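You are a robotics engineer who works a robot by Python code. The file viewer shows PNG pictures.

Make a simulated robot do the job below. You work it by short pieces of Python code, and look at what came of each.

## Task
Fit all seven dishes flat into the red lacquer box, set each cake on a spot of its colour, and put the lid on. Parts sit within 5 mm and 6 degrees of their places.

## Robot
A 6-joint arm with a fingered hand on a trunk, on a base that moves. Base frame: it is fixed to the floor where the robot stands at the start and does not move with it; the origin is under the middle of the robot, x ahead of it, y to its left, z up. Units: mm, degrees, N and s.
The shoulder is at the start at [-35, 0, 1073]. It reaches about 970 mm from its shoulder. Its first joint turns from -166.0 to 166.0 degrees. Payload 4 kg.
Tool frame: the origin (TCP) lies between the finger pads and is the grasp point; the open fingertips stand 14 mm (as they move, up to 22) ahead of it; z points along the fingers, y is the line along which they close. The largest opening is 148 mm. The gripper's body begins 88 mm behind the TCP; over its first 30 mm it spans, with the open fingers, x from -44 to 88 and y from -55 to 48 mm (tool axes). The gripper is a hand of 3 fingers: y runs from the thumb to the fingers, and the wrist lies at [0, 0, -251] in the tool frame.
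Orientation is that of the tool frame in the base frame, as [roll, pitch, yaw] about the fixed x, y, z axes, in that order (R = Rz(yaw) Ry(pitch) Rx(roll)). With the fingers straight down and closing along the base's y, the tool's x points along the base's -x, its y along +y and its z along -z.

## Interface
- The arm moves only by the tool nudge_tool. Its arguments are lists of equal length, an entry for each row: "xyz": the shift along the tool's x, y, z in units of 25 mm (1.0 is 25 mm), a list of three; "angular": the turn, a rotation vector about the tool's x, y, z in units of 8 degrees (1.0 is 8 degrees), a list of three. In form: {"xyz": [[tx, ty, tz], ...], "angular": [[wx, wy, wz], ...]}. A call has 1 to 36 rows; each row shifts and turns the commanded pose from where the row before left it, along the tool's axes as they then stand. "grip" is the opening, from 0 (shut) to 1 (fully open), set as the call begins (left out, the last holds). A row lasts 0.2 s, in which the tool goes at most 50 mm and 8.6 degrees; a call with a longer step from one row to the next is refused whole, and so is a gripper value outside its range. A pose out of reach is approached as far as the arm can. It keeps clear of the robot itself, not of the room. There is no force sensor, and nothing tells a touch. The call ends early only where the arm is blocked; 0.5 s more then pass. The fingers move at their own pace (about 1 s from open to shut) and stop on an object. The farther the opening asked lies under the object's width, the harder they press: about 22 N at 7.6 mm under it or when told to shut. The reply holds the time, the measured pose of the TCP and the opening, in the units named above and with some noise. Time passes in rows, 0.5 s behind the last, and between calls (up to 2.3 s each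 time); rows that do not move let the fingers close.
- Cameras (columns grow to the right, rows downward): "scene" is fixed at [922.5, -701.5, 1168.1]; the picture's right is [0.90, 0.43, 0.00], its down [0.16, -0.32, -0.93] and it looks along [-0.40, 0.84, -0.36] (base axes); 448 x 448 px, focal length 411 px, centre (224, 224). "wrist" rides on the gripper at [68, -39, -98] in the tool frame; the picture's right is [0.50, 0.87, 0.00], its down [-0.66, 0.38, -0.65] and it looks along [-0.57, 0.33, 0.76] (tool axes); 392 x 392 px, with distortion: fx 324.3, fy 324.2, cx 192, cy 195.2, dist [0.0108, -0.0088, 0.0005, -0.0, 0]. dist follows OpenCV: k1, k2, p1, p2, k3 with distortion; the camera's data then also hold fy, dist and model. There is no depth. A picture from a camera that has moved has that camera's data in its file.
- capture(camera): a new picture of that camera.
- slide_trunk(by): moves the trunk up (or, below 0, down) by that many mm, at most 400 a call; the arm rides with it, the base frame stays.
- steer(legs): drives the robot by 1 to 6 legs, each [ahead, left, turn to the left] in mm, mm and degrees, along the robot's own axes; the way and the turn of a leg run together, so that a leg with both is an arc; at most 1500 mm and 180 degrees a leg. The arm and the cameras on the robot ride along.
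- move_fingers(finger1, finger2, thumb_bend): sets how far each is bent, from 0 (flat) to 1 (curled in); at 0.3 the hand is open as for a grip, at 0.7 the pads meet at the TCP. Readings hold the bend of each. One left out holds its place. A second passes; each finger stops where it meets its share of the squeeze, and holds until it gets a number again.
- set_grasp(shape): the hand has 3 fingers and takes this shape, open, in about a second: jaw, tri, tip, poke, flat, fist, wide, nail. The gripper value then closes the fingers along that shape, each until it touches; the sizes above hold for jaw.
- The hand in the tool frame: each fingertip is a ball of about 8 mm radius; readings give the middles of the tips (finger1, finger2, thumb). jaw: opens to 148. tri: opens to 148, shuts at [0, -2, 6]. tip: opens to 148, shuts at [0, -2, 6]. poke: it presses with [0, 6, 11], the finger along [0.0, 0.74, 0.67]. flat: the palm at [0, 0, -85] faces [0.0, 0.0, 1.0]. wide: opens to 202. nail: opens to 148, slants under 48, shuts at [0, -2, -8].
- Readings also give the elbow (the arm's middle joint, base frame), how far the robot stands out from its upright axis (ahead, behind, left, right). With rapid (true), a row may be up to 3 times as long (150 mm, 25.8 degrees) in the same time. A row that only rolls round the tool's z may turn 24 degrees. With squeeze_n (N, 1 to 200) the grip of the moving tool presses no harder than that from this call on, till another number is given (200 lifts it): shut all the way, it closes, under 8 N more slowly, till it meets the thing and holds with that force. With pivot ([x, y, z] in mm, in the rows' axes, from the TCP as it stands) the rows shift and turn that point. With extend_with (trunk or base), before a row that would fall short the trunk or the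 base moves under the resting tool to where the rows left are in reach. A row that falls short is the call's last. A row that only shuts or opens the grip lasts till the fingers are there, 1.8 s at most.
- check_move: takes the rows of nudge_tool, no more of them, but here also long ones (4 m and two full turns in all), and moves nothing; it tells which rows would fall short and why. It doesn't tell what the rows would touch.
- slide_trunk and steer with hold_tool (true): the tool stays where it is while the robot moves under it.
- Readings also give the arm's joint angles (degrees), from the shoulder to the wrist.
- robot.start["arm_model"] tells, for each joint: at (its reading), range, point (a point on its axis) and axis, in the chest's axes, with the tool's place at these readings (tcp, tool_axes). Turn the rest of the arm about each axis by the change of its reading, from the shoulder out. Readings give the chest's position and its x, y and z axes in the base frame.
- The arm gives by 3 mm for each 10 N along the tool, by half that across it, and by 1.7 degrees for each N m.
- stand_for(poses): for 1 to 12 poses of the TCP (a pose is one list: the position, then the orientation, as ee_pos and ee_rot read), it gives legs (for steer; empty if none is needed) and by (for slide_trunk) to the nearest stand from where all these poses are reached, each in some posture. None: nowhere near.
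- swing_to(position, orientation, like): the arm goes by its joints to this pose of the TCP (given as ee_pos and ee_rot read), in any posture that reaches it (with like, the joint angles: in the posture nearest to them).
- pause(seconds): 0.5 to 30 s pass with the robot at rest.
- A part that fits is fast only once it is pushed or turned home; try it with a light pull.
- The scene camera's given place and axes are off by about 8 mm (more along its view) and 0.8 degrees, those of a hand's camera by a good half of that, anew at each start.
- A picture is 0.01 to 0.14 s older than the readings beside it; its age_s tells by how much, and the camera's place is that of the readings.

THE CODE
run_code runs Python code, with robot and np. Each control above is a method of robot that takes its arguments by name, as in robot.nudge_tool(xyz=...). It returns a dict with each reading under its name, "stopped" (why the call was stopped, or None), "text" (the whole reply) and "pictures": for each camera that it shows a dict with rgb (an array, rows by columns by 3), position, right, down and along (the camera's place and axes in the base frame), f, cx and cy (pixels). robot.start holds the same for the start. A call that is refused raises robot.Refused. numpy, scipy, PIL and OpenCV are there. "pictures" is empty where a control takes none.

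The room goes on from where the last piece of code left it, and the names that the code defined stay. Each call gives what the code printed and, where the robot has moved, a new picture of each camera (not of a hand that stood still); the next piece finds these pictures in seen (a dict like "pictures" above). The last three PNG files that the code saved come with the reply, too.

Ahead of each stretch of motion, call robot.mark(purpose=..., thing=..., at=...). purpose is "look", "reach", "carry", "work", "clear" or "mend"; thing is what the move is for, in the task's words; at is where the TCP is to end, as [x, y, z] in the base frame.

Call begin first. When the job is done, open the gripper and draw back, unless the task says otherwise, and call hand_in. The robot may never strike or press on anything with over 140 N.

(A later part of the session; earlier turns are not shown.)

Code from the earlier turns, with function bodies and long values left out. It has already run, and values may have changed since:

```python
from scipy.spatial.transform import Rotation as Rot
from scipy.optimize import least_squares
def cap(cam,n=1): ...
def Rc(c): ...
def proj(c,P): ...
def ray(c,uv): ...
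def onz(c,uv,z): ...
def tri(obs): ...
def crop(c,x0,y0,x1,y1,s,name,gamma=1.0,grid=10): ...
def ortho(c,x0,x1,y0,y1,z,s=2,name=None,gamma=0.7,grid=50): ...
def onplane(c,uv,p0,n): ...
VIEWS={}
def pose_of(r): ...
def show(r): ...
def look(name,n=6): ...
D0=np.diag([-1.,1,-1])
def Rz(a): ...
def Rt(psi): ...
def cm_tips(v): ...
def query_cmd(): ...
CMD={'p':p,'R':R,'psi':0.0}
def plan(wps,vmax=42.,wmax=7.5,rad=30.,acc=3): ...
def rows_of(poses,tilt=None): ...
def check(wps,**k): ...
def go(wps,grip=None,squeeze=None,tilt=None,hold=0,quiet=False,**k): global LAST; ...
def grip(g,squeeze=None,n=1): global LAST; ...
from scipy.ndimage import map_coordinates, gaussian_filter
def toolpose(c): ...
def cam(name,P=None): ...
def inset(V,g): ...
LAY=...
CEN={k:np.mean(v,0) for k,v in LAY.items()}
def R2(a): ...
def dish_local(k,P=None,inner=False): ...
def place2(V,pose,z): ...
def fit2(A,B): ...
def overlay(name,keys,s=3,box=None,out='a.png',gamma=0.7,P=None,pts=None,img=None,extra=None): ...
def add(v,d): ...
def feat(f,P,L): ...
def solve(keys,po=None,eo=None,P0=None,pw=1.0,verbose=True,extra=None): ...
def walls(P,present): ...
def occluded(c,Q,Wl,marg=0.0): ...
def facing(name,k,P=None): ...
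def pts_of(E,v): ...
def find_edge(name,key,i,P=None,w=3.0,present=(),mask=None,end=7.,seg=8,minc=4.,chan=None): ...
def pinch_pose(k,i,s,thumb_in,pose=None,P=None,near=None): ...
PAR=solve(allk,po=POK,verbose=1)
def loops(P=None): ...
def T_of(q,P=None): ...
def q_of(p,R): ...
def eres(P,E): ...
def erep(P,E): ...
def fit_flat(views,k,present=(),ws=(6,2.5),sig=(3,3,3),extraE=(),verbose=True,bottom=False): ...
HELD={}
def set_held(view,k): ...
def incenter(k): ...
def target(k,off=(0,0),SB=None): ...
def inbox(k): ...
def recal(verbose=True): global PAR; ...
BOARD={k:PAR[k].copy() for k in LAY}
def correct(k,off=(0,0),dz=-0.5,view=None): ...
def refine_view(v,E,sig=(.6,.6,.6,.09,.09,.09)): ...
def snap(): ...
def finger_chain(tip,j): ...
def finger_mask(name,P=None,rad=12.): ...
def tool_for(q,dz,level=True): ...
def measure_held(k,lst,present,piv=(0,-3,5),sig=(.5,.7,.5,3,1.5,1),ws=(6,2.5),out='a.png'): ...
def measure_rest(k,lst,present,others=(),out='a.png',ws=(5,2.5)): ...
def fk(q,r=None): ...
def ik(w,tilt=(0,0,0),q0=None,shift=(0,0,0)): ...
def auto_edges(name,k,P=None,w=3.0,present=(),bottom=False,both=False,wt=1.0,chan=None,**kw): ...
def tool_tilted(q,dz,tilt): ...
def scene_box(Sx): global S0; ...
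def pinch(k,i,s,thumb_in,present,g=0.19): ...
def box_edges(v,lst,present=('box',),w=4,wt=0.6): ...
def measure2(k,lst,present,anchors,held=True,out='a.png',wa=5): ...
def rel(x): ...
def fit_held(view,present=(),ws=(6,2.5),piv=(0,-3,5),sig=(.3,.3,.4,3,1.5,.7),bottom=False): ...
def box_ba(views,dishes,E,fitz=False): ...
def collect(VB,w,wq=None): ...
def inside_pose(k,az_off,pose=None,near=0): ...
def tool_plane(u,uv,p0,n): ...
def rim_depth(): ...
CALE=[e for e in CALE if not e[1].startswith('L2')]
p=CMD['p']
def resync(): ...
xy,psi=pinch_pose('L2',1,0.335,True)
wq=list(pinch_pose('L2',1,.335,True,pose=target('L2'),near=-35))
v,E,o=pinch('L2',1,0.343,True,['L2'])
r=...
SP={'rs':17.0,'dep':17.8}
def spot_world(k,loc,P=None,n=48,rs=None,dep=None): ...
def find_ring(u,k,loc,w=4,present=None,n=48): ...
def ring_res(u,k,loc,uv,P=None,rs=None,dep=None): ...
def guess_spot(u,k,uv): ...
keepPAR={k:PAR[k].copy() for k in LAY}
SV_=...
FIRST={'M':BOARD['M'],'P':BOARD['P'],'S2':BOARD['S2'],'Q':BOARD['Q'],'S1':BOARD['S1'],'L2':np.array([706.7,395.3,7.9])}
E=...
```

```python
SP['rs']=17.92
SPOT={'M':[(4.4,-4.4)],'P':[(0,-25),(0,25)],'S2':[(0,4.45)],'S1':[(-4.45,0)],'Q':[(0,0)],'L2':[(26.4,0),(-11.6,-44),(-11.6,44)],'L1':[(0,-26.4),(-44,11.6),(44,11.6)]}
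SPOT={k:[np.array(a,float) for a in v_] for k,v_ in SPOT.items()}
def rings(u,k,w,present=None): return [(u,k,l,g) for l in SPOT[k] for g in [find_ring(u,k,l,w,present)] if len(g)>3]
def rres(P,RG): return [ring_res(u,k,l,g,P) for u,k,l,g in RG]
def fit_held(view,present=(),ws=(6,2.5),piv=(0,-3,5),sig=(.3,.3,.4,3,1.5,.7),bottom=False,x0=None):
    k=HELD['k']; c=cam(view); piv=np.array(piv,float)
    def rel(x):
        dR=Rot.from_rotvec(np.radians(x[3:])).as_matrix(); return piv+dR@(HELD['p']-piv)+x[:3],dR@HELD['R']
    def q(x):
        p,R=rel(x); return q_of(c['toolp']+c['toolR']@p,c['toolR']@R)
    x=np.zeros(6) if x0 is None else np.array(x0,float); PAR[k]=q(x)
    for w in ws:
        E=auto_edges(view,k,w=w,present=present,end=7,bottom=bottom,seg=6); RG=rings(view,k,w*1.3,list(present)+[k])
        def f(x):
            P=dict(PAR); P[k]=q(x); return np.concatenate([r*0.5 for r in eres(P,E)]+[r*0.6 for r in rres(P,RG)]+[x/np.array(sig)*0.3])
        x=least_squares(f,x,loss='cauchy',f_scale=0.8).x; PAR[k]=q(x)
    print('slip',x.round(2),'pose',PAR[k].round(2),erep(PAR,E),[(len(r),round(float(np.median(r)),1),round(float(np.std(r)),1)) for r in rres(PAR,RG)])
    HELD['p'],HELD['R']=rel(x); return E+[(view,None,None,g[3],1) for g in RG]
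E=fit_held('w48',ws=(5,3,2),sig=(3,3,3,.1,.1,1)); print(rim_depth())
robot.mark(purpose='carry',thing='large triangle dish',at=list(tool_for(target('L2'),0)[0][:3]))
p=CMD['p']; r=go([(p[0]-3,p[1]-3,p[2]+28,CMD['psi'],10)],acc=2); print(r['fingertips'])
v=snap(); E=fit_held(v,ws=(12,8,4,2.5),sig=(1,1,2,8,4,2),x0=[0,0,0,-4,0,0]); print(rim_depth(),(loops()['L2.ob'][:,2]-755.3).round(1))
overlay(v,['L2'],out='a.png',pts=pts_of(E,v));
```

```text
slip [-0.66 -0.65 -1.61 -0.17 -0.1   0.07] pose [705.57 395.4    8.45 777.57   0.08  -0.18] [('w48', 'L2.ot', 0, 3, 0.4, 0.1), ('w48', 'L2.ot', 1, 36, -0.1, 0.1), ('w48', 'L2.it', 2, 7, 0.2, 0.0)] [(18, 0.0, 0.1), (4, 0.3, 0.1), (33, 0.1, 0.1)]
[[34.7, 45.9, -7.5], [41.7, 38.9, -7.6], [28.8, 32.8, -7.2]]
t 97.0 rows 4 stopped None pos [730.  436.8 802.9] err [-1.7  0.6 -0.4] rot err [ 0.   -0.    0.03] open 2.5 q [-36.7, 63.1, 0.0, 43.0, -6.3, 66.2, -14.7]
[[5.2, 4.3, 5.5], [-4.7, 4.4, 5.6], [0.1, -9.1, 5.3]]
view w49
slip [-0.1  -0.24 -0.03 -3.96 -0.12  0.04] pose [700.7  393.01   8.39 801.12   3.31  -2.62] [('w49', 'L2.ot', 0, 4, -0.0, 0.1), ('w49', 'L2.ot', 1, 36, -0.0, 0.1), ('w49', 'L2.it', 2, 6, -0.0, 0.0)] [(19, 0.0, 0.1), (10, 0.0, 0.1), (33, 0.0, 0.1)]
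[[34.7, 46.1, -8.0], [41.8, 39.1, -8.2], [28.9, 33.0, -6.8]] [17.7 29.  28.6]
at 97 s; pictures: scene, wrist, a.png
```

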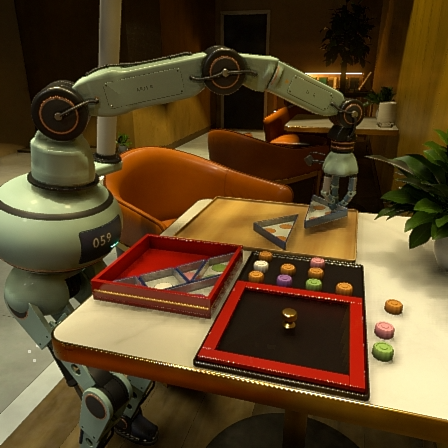

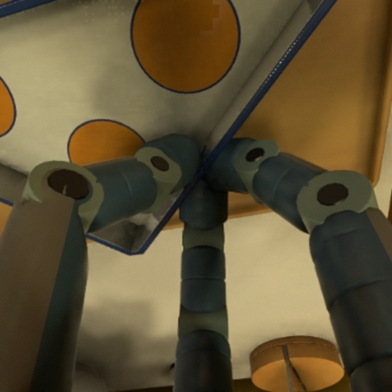

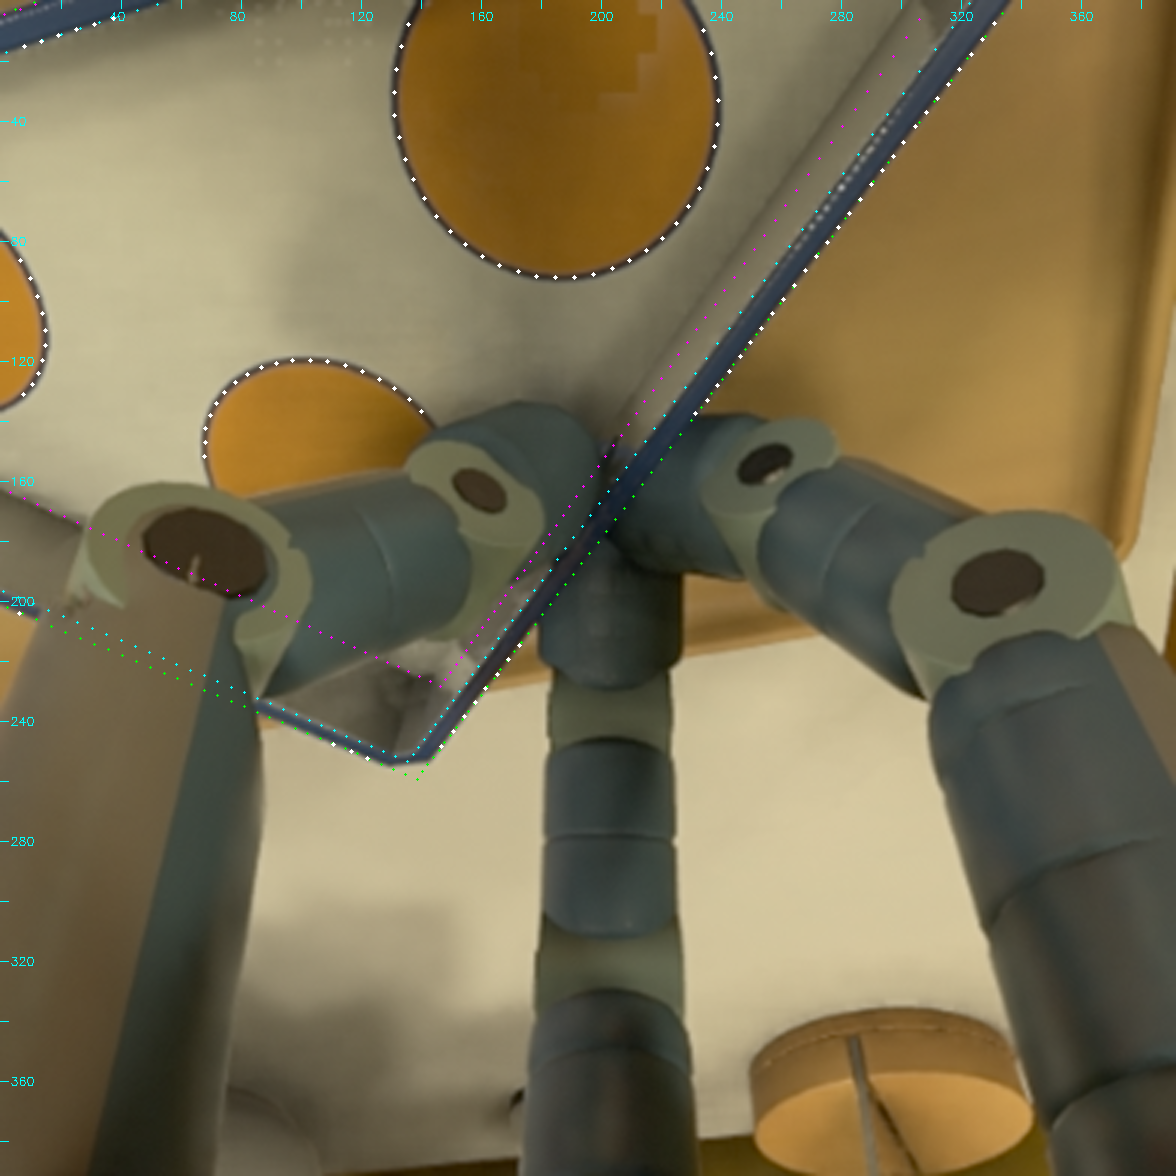

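```python
w,TILT=tool_for(target('L2',(2.5,4.5)),42); print(w,TILT,ik(w,TILT,q0=[5,25,0,134,0,12,-60]))
w0,T0=tool_for(target('L2'),0); print(ik(w0,T0,q0=[5,25,0,134,0,12,-60]))
p=CMD['p']
r=go([(p[0]-15,p[1]-15,845,CMD['psi'],25),(w[0],w[1],840,w[3],40),tuple(w)+(16,)],rad=25,tilt=TILT,acc=4); print(r['fingertips'])
PRES=['box','M','P','S2','Q','S1','L2']
def measure3(k,lst,anchors,ws=(6,3,2),sig=(1,1,1.5,4,3,2),out='a.png',piv=(0,-3,5),wa=(5,2.5),show=None):
    v=snap(); E=fit_held(v,ws=ws,sig=sig,piv=piv)
    for wb in wa:
        En=box_edges(v,lst,present=PRES,w=wb); RG=[]
        for a in anchors: En+=auto_edges(v,a,w=min(wb,4),present=PRES,end=9,seg=6); RG+=rings(v,a,wb,PRES)
        def f(x):
            P=dict(PAR); P['v_'+v]=x; return np.concatenate([r/np.sqrt(max(1,len(r)/6)) for r in eres(P,En)+rres(P,RG)]+[x/np.array([1,1,1,.12,.12,.12])*0.3])
        PAR['v_'+v]=least_squares(f,PAR['v_'+v],loss='cauchy',f_scale=0.7).x
        c=cam(v); PAR[k]=q_of(c['toolp']+c['toolR']@HELD['p'],c['toolR']@HELD['R'])
    print('view',PAR['v_'+v].round(2),erep(PAR,En),[(g[1],len(r),round(float(np.median(r)),1),round(float(np.std(r)),1)) for g,r in zip(RG,rres(PAR,RG))])
    print('in box',inbox(k),'tilt',PAR[k][4:].round(1),'foot',(loops()[k+'.ob'][:,2]-758).round(1))
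    overlay(v,show or [q+'.ot' for q in PRES]+['box.it',k+'.it'],out=out,pts=pts_of(E+En+[(v,0,0,g[3]) for g in RG],v)); return v
v=measure3('L2',[('box.it',1),('box.it',2),('box.ot',2)],['Q','S1','P','M'])
```

```text
[456.55561749 -13.26814441 818.53198205 -35.70755744] [-3.38852861  2.71759163  0.        ] (array([  4. ,  14.8,   0. , 143.1, -11.2,  15.1, -47.6]), 0.0)
(array([  4.8,  22.9,   0. , 142.7, -21.6,   7.6, -37.8]), 0.0)
t 101.1 rows 19 stopped None pos [456.9 -13.  818.4] err [ 0.3  0.3 -0.1] rot err [ 0.15 -0.02  0.12] open 2.9 q [4.1, 14.8, 0.0, 143.3, -11.1, 14.8, -47.8]
[[5.2, 4.3, 5.5], [-4.7, 4.4, 5.6], [0.1, -9.1, 5.3]]
view w50
slip [-0.31 -0.04  0.01 -1.01  0.79  0.01] pose [427.37 -58.73   9.28 819.25   1.32   0.03] [('w50', 'L2.ot', 0, 4, 0.2, 0.2), ('w50', 'L2.ot', 1, 35, -0.0, 0.2), ('w50', 'L2.it', 2, 7, -0.1, 0.0)] [(19, 0.1, 0.0), (11, 0.0, 0.0), (33, 0.1, 0.1)]
view [ 1.92  1.06 -0.53 -0.1   0.3  -0.14] [('w50', 'box.it', 1, 22, 0.0, 0.5), ('w50', 'box.it', 2, 20, 0.1, 0.4), ('w50', 'box.ot', 2, 15, -0.3, 0.2), ('w50', 'Q.ot', 3, 2, -0.2, 0.1), ('w50', 'S1.it', 1, 2, 0.0, 0.1), ('w50', 'P.ot', 1, 12, 0.6, 0.1), ('w50', 'P.it', 2, 7, -0.1, 0.1), ('w50', 'P.it', 3, 9, 0.1, 0.1), ('w50', 'M.ot', 1, 10, 0.3, 0.1), ('w50', 'M.it', 2, 11, -0.0, 0.1)] [('P', 4, -0.6, 0.7), ('P', 15, -0.7, 0.2)]
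in box [ 3.93  4.88 -0.24] tilt [1.2 0.3] foot [37.9 40.  42.6]
at 101 s; pictures: scene, wrist, a.png
```

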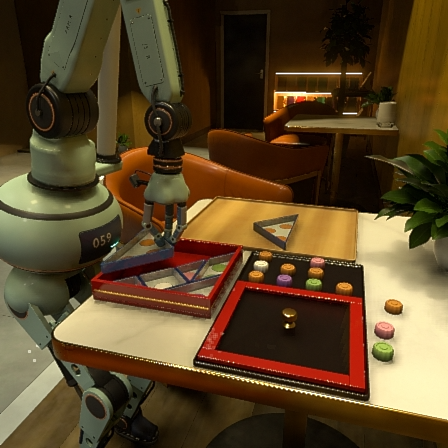

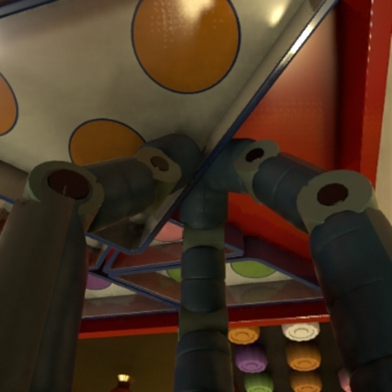

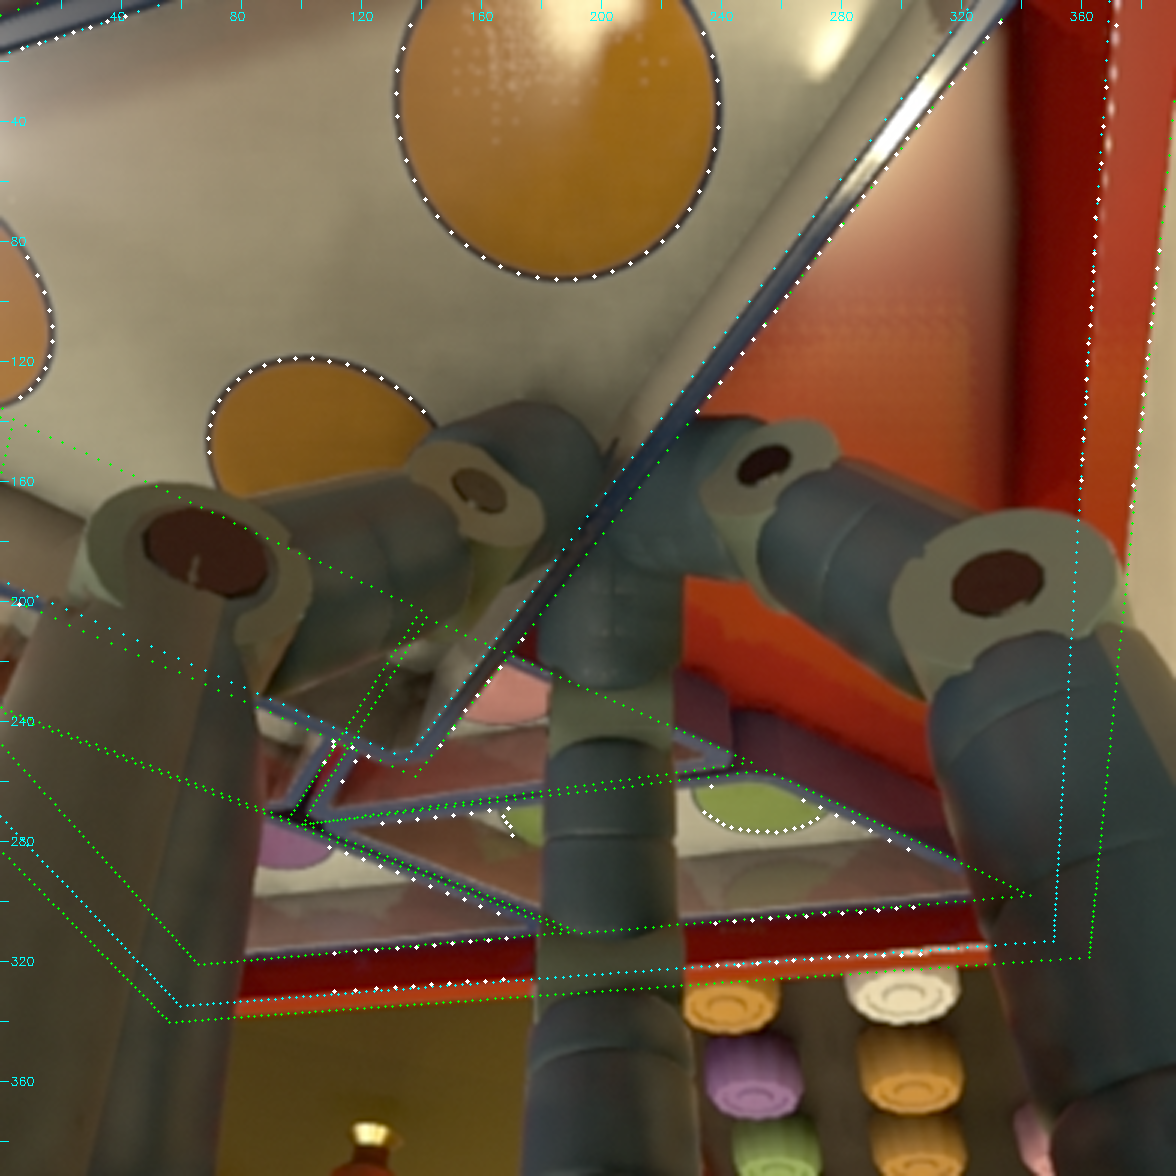

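```python
def correct6(k,view,off=(0,0),dz=0.0,level=1.0):
    """commanded waypoint and tilt that take the held dish to its target, from its measured pose"""
    p,R=T_of(PAR[k]); t=target(k,off); pt=np.r_[t[:2],758+PAR['dd'][1]+dz]
    Rg=Rot.from_rotvec(np.radians(np.r_[PAR[k][4:]*(1-level),0])).as_matrix()@Rz(t[2]); dR=Rg@R.T; c=cam(view)
    newp=pt+dR@(c['toolp']-p); pc=CMD['p']+newp-c['toolp']; u=q_of(pc,dR@CMD['R']@D0)
    psi=(u[2]-CMD['psi']+180)%360-180+CMD['psi']; print('shift',(pc-CMD['p']).round(2),'dpsi',round(psi-CMD['psi'],2),'tilt',u[4:].round(2))
    return (pc[0],pc[1],pc[2],psi),np.r_[u[4:],0]
w,TILT=correct6('L2',v,off=(2.8,4.5),dz=3.5); print(ik(w,TILT))
r=go([(w[0],w[1],w[2]+32,w[3],6),w+(9,)],tilt=TILT,rad=3)
v=measure3('L2',[('box.it',1),('box.it',2),('box.ot',2)],['Q','S1','P','M'])
```

```text
shift [ -1.24  -0.47 -37.48] dpsi 0.21 tilt [-4.62  2.37]
(array([  3. ,  22. ,   0. , 143.2, -30.4,   8.4, -27.5]), 0.0)
t 102.9 rows 7 stopped None pos [456.1 -14.4 780.6] err [ 0.8 -0.7 -0.5] rot err [-0.03 -0.28 -0.13] open 2.9 q [3.2, 22.1, 0.0, 143.1, -30.6, 8.1, -27.3]
view w51
slip [ 0.11  0.03 -0.15  0.13  0.13 -0.16] pose [427.97 -59.34   9.58 782.41   0.09  -0.23] [('w51', 'L2.ot', 1, 36, 0.0, 0.2), ('w51', 'L2.it', 2, 7, -0.0, 0.0)] [(19, 0.2, 0.1), (11, 0.0, 0.1), (33, 0.0, 0.1)]
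view [ 1.93  0.17 -1.48 -0.03  0.08 -0.08] [('w51', 'box.it', 1, 20, -0.5, 0.3), ('w51', 'Q.ot', 3, 3, 0.0, 0.0), ('w51', 'S1.it', 0, 4, 0.1, 0.0), ('w51', 'S1.it', 1, 5, 0.0, 0.1), ('w51', 'P.ot', 1, 12, 0.5, 0.0), ('w51', 'P.it', 2, 6, -0.2, 0.1), ('w51', 'P.it', 3, 10, 0.2, 0.1), ('w51', 'M.ot', 1, 10, 0.3, 0.1), ('w51', 'M.it', 2, 10, 0.1, 0.1)] [('S1', 9, 0.1, 1.0), ('P', 8, -0.8, 0.4)]
in box [4.33 3.25 0.13] tilt [ 0.1 -0.2] foot [2.  2.4 2.2]
at 103 s; pictures: scene, wrist, a.png
```

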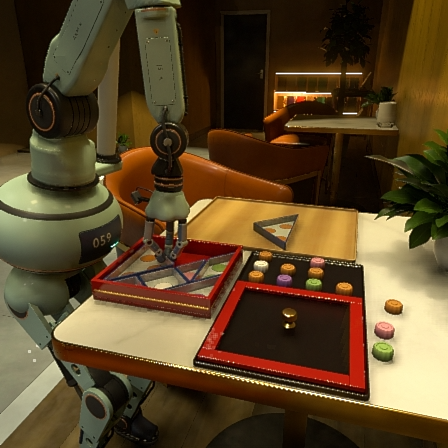

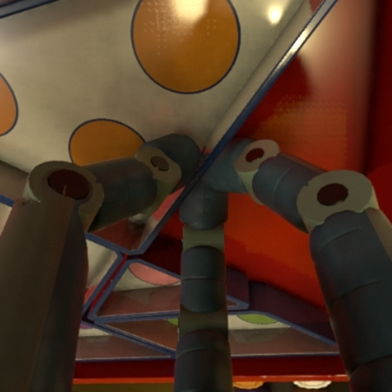

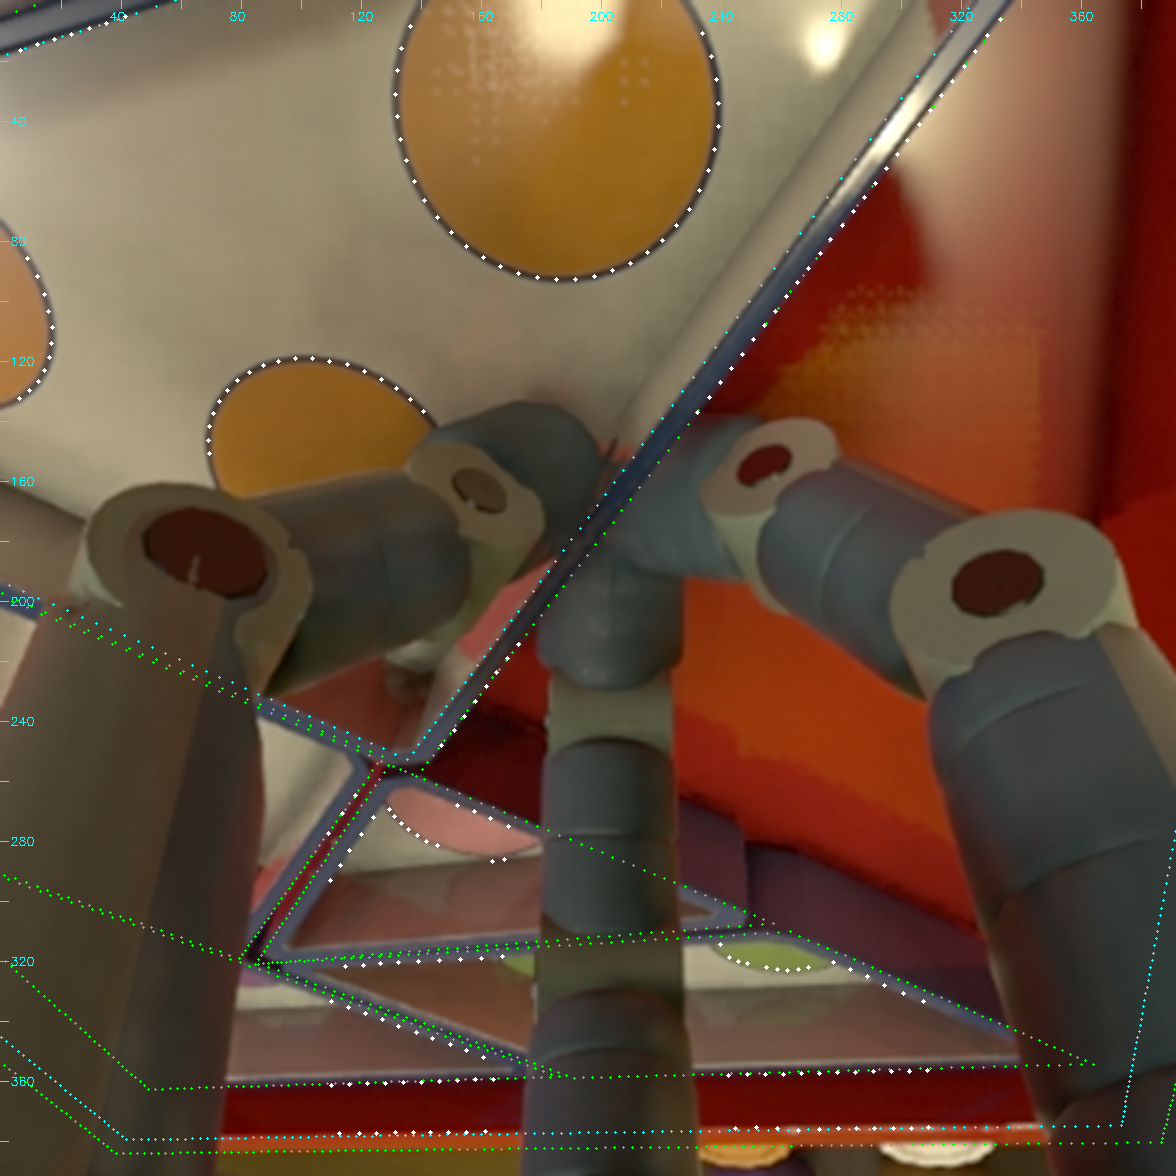

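```python
w,TILT=correct6('L2',v,off=(-0.3,-0.5),dz=0.0); print(ik(w,TILT))
r=go([(w[0],w[1],w[2]+1.7,w[3],3),w+(2,)],tilt=TILT,rad=1,acc=2)
v=measure3('L2',[('box.it',1),('box.it',2),('box.ot',2)],['Q','S1','P','M'])
```

```text
shift [-3.86 -4.52 -2.35] dpsi -0.12 tilt [-4.68  2.53]
(array([  3.9,  22.4,   0. , 143.6, -32.7,   7.8, -25.8]), 0.0)
t 104.0 rows 4 stopped None pos [454.4 -18.  778.8] err [2.9 0.3 0.1] rot err [ 0.05 -0.07  0.1 ] open 2.9 q [4.0, 22.3, 0.0, 143.4, -31.5, 7.9, -27.2]
view w52
slip [-0.12  0.18 -0.05  0.36  0.3  -0.02] pose [424.48 -61.95   9.48 781.67  -0.1    0.55] [('w52', 'L2.ot', 1, 36, 0.0, 0.1), ('w52', 'L2.it', 2, 7, -0.0, 0.0)] [(19, 0.1, 0.1), (11, 0.1, 0.1), (33, 0.0, 0.1)]
view [ 2.53 -1.25 -1.37 -0.03  0.12 -0.14] [('w52', 'box.it', 1, 20, -0.3, 0.3), ('w52', 'Q.ot', 3, 6, 0.0, 0.1), ('w52', 'S1.it', 0, 3, 0.1, 0.1), ('w52', 'S1.it', 1, 7, -0.1, 0.1), ('w52', 'P.ot', 1, 12, 0.6, 0.1), ('w52', 'P.it', 2, 5, -0.2, 0.1), ('w52', 'P.it', 3, 11, 0.2, 0.1), ('w52', 'M.ot', 1, 9, 0.3, 0.1), ('w52', 'M.it', 2, 10, 0.1, 0.1)] [('S1', 9, 0.1, 0.9), ('P', 8, -0.9, 0.5)]
in box [ 0.79 -0.21 -0.03] tilt [-0.1  0.7] foot [2.1 0.8 2. ]
at 104 s; pictures: scene, wrist, a.png
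```

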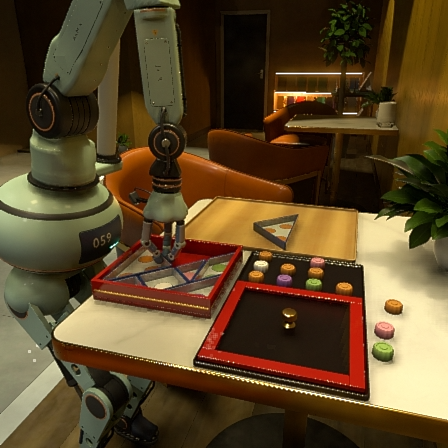

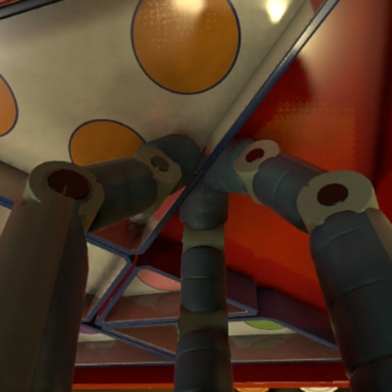

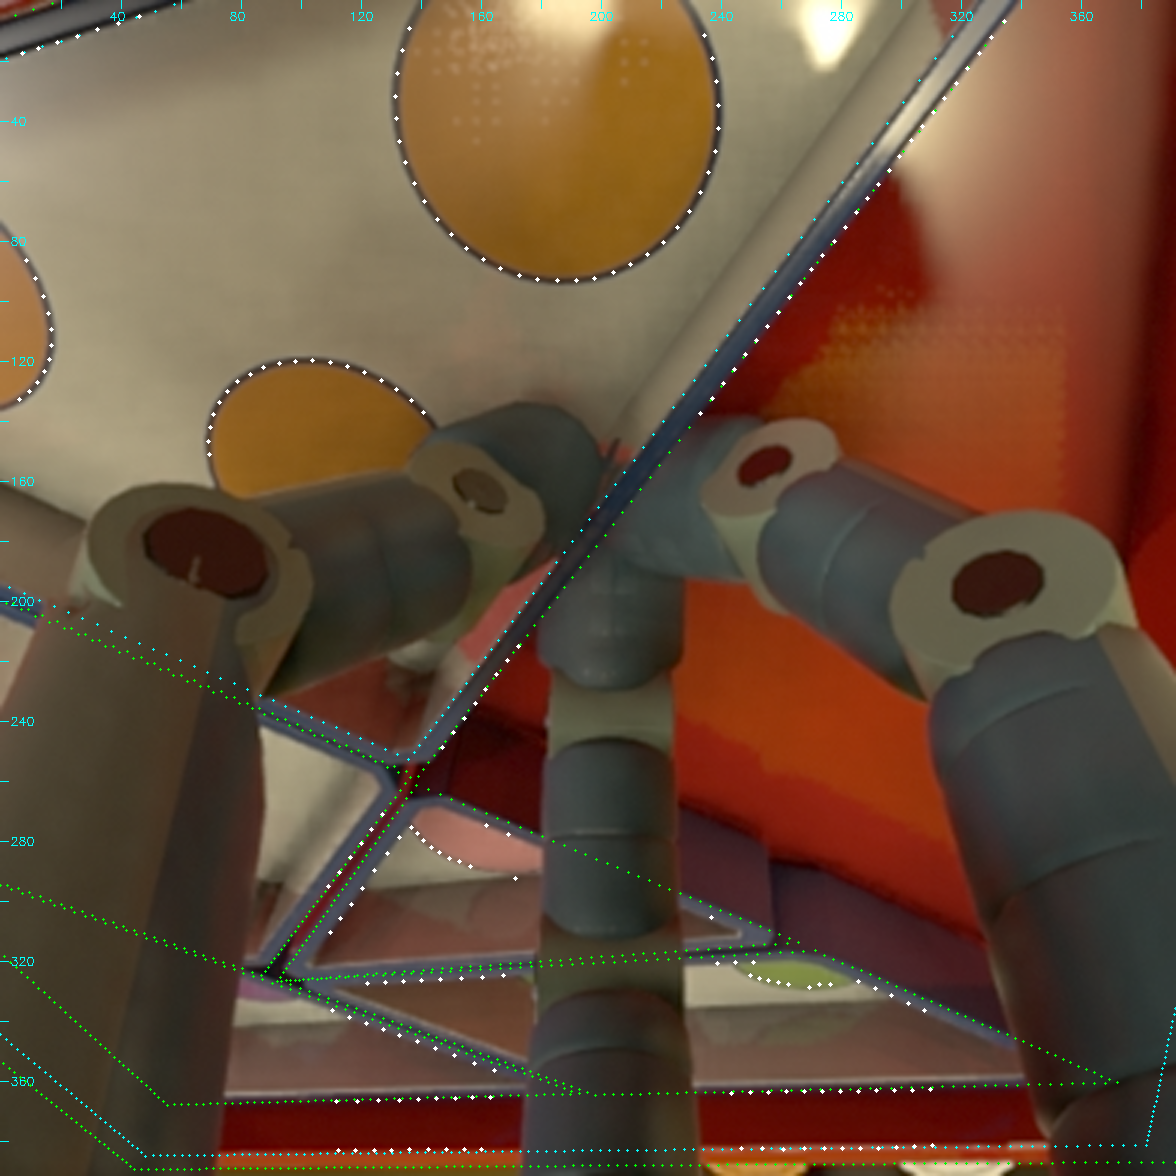

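```python
overlay(v,['L2.ot','L2.it','box.it','box.ot'],out='a.png',box=(0,0,70,40),s=16,gamma=0.6)
c=cam(v); print('camera in box',R2(-PAR['box'][2])@(c['position'][:2]-PAR['box'][:2]),c['position'][2])
Sx=cap('scene',8); overlay('scene',['L2.ot','box.it'],img=Sx['rgb'],box=(85,220,200,305),s=11,out='b.png',gamma=0.6);
print(toolpose(VIEWS['w51'])[0],toolpose(VIEWS['w52'])[0],cam('w51')['toolp'],c['toolp'],CMD['p'])
```

```text
camera in box [-108.06492032   63.33887458] 878.1777325792721
[456.360745   -14.08981323 780.16290346] [452.6803364  -16.84032933 778.87648235] [458.29158275 -13.92259591 778.68168056] [455.21495621 -18.08603284 777.50847448] [451.45976772 -18.26209053 778.71016753]
at 104 s; pictures: a.png, b.png
```

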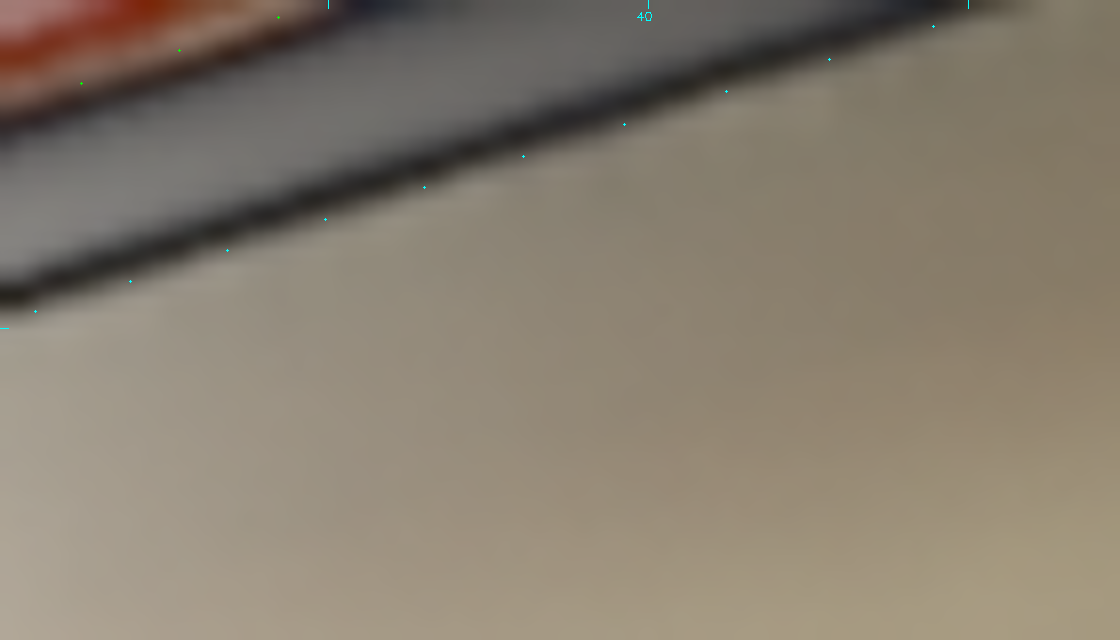

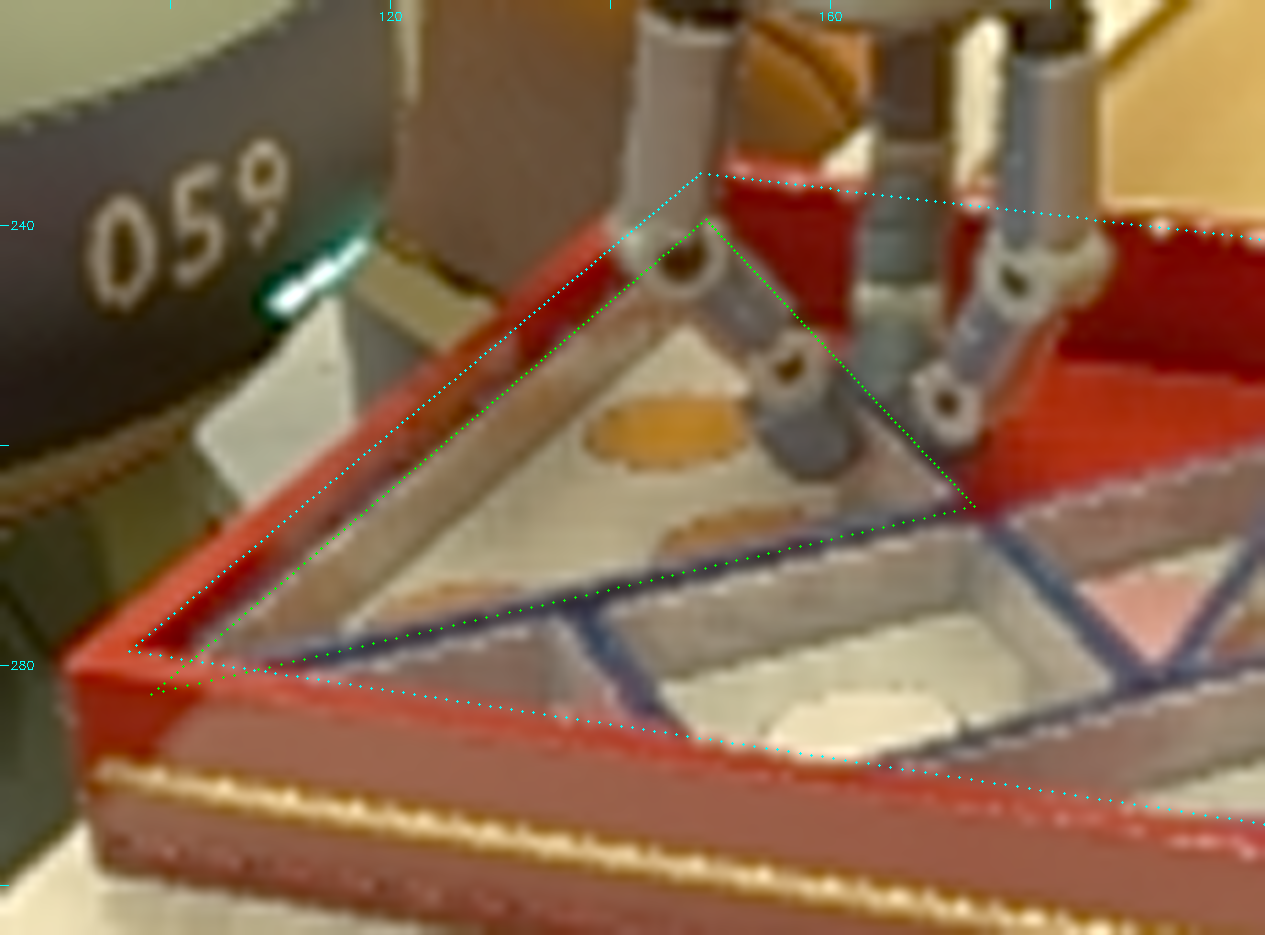

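```python
En=box_edges(v,[('box.it',1),('box.it',2),('box.if',2)],present=PRES,w=4); RG=[]
for a in ['Q','S1','P','M']: En+=auto_edges(v,a,w=2.5,present=PRES,end=9,seg=6)
En.append((v,'box.it',3,np.array([(-0.5,7.5),(9.5,4.3),(19.5,1.1)]),1.0))
def f(x):
    P=dict(PAR); P['v_'+v]=x; return np.concatenate([r/np.sqrt(max(1,len(r)/6)) for r in eres(P,En)]+[x/np.array([1.5,1.5,1.5,.2,.2,.2])*0.3])
PAR['v_'+v]=least_squares(f,PAR['v_'+v]*0,loss='soft_l1',f_scale=1.0).x; print(PAR['v_'+v].round(2),erep(PAR,En))
c=cam(v); PAR['L2']=q_of(c['toolp']+c['toolR']@HELD['p'],c['toolR']@HELD['R']); print('in box',inbox('L2'),'tilt',PAR['L2'][4:].round(1),'foot',(loops()['L2.ob'][:,2]-758).round(1))
overlay(v,[q+'.ot' for q in PRES]+['box.it','box.if'],out='a.png',pts=pts_of(En,v)); crop(VIEWS[v],60,200,280,340,6,'b.png',0.55);
```

```text
[ 0.24 -0.1   1.42 -0.21  0.86 -0.34] [('w52', 'box.it', 1, 20, -0.3, 0.4), ('w52', 'Q.ot', 3, 6, -0.1, 0.2), ('w52', 'S1.it', 0, 3, -0.1, 0.1), ('w52', 'S1.it', 1, 7, 0.1, 0.1), ('w52', 'P.ot', 1, 12, 0.4, 0.1), ('w52', 'P.it', 2, 5, 0.3, 0.1), ('w52', 'P.it', 3, 11, -0.0, 0.1), ('w52', 'M.ot', 1, 9, 0.1, 0.1), ('w52', 'M.it', 2, 10, 0.0, 0.1), ('w52', 'box.it', 3, 3, -0.1, 0.1)]
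in box [-1.38  1.42 -0.24] tilt [-0.3  1.4] foot [6.  3.1 5.7]
at 104 s; pictures: a.png, b.png
```

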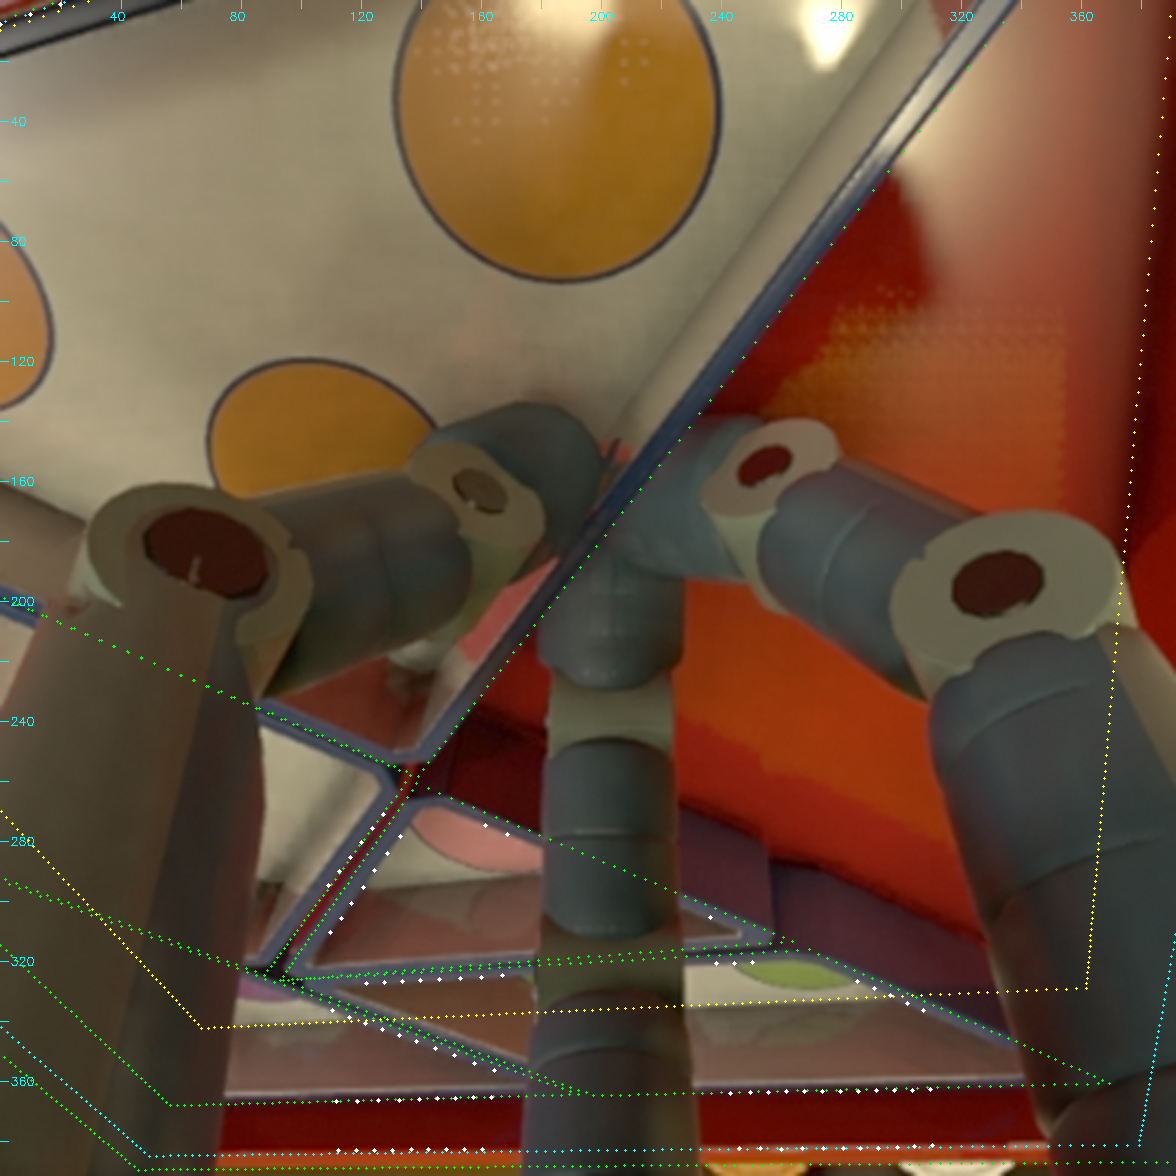

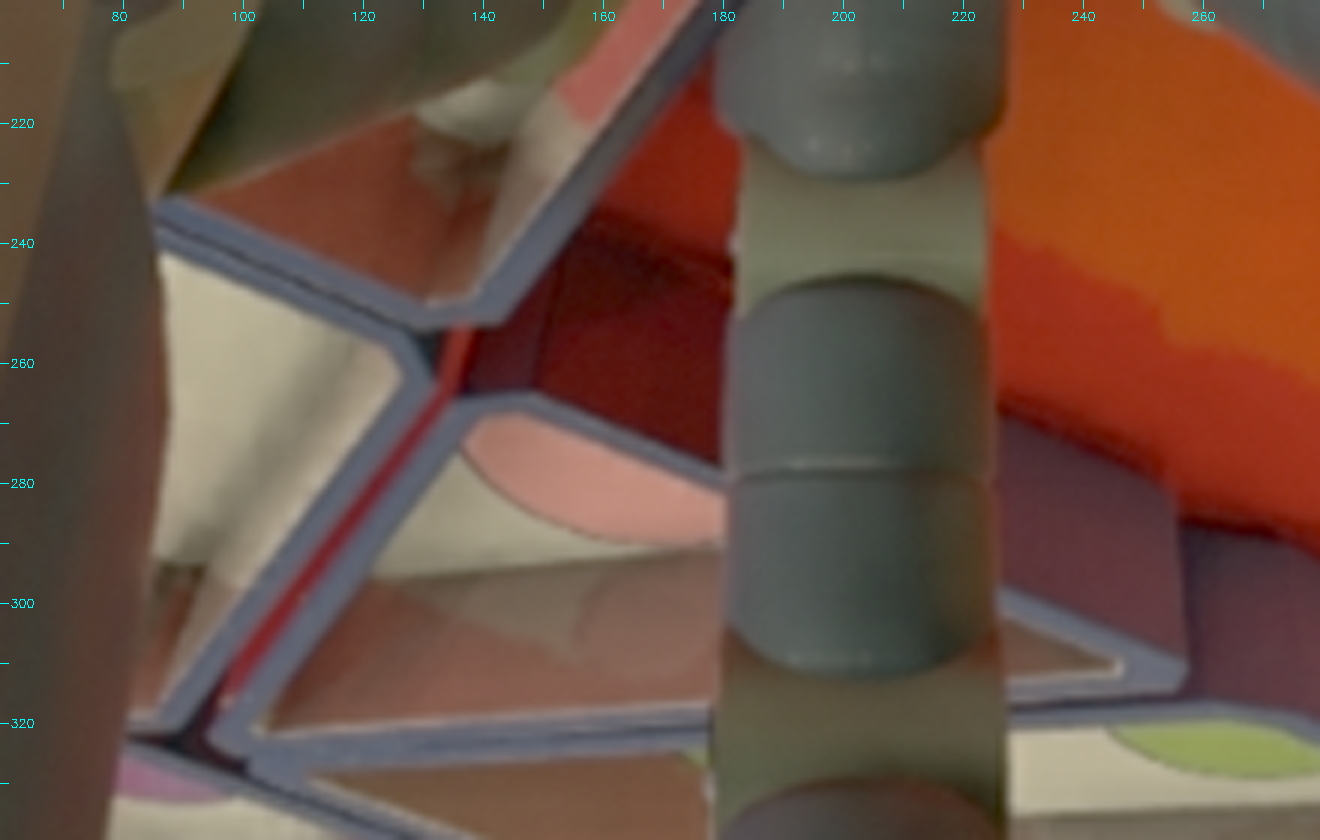

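```python
d=R2(PAR['box'][2])@np.array([0.3,-1.5]); p=CMD['p']
r=go([(p[0]+d[0],p[1]+d[1],p[2]-1.2,CMD['psi'],2)],acc=1,tilt=TILT)
robot.mark(purpose='clear',thing='large triangle dish',at=[CMD['p'][0],CMD['p'][1],830])
r=grip(0.19)
v=snap(); PAR['L2']=np.r_[target('L2',(-0.5,-0.7)),778.79]
def joint_fit(views,dishes,boxl,ws=(5,2.5),sigd=1.5,verbose=True,fixed=(),vs=(1,1,1,.15,.15,.15)):
    keys=['v_'+u for u in views]; q0={k:PAR[k].copy() for k in dishes}
    def unp(x):
        P=dict(PAR)
        for i,k in enumerate(keys): P[k]=x[6*i:6*i+6]
        o=6*len(keys)
        for i,k in enumerate(dishes): P[k]=np.r_[x[o+3*i:o+3*i+3],q0[k][3]]
        return P
    sg={k:(sigd[k] if isinstance(sigd,dict) else sigd) for k in dishes}
    for w in ws:
        E=[];RG=[]
        for u in views:
            E+=box_edges(u,boxl,present=PRES,w=min(w,4))
            for a in list(dishes)+list(fixed): E+=auto_edges(u,a,w=min(w,3.5),present=PRES,end=9,seg=6); RG+=rings(u,a,w,PRES)
        x0=np.r_[np.concatenate([PAR[k] for k in keys]),np.concatenate([PAR[k][:3] for k in dishes]) if dishes else []]
        def f(x):
            P=unp(x); return np.concatenate([r/np.sqrt(max(1,len(r)/6)) for r in eres(P,E)+rres(P,RG)]+[P[k]/np.array(vs)*0.3 for k in keys]+[(P[k][:3]-q0[k][:3])/sg[k]*0.3 for k in dishes])
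        s=least_squares(f,x0,loss='cauchy',f_scale=0.6,max_nfev=25); PAR.update(unp(s.x))
    if verbose:
        print({k:inbox(k).tolist() for k in dishes}); print({u:PAR['v_'+u].round(2).tolist() for u in views})
        print([e for e in erep(PAR,E) if abs(e[4])>0.6 or e[5]>0.7],[(g[0],g[1],len(r),round(float(np.median(r)),1),round(float(np.std(r)),1)) for g,r in zip(RG,rres(PAR,RG))])
    return E+[(g[0],0,0,g[3]) for g in RG]
E=joint_fit([v],['L2'],[('box.it',1),('box.it',2)],fixed=['Q','S1','P','M'],ws=(7,4,2.5))
overlay(v,[q+'.ot' for q in PRES]+['box.it'],out='a.png',pts=pts_of(E,v));
```

```text
t 104.3 rows 1 stopped None pos [454.4 -19.1 776.4] err [ 2.4  0.6 -1.1] rot err [0.03 0.07 0.1 ] open 2.9 q [4.2, 22.7, 0.0, 143.3, -32.1, 7.7, -26.8]
t 105.5 grip: open 28.7 tips [[19.0, 11.4, 6.3], [-19.2, 10.9, 5.7], [-0.3, -21.9, 5.9]] err [ 2.   0.6 -1.4] [-0.14  0.18 -0.01] None
view w53
{'L2': [-0.05, -0.63, -0.34]}
{'w53': [1.5, -0.04, 0.34, -0.07, 0.2, -0.33]}
[] [('w53', 'L2', 8, 0.2, 0.1), ('w53', 'L2', 12, -0.2, 0.1), ('w53', 'L2', 34, 0.0, 0.3), ('w53', 'Q', 7, -0.0, 0.0), ('w53', 'S1', 6, 0.1, 0.1), ('w53', 'P', 7, -1.0, 0.4)]
at 106 s; pictures: scene, wrist, a.png
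```

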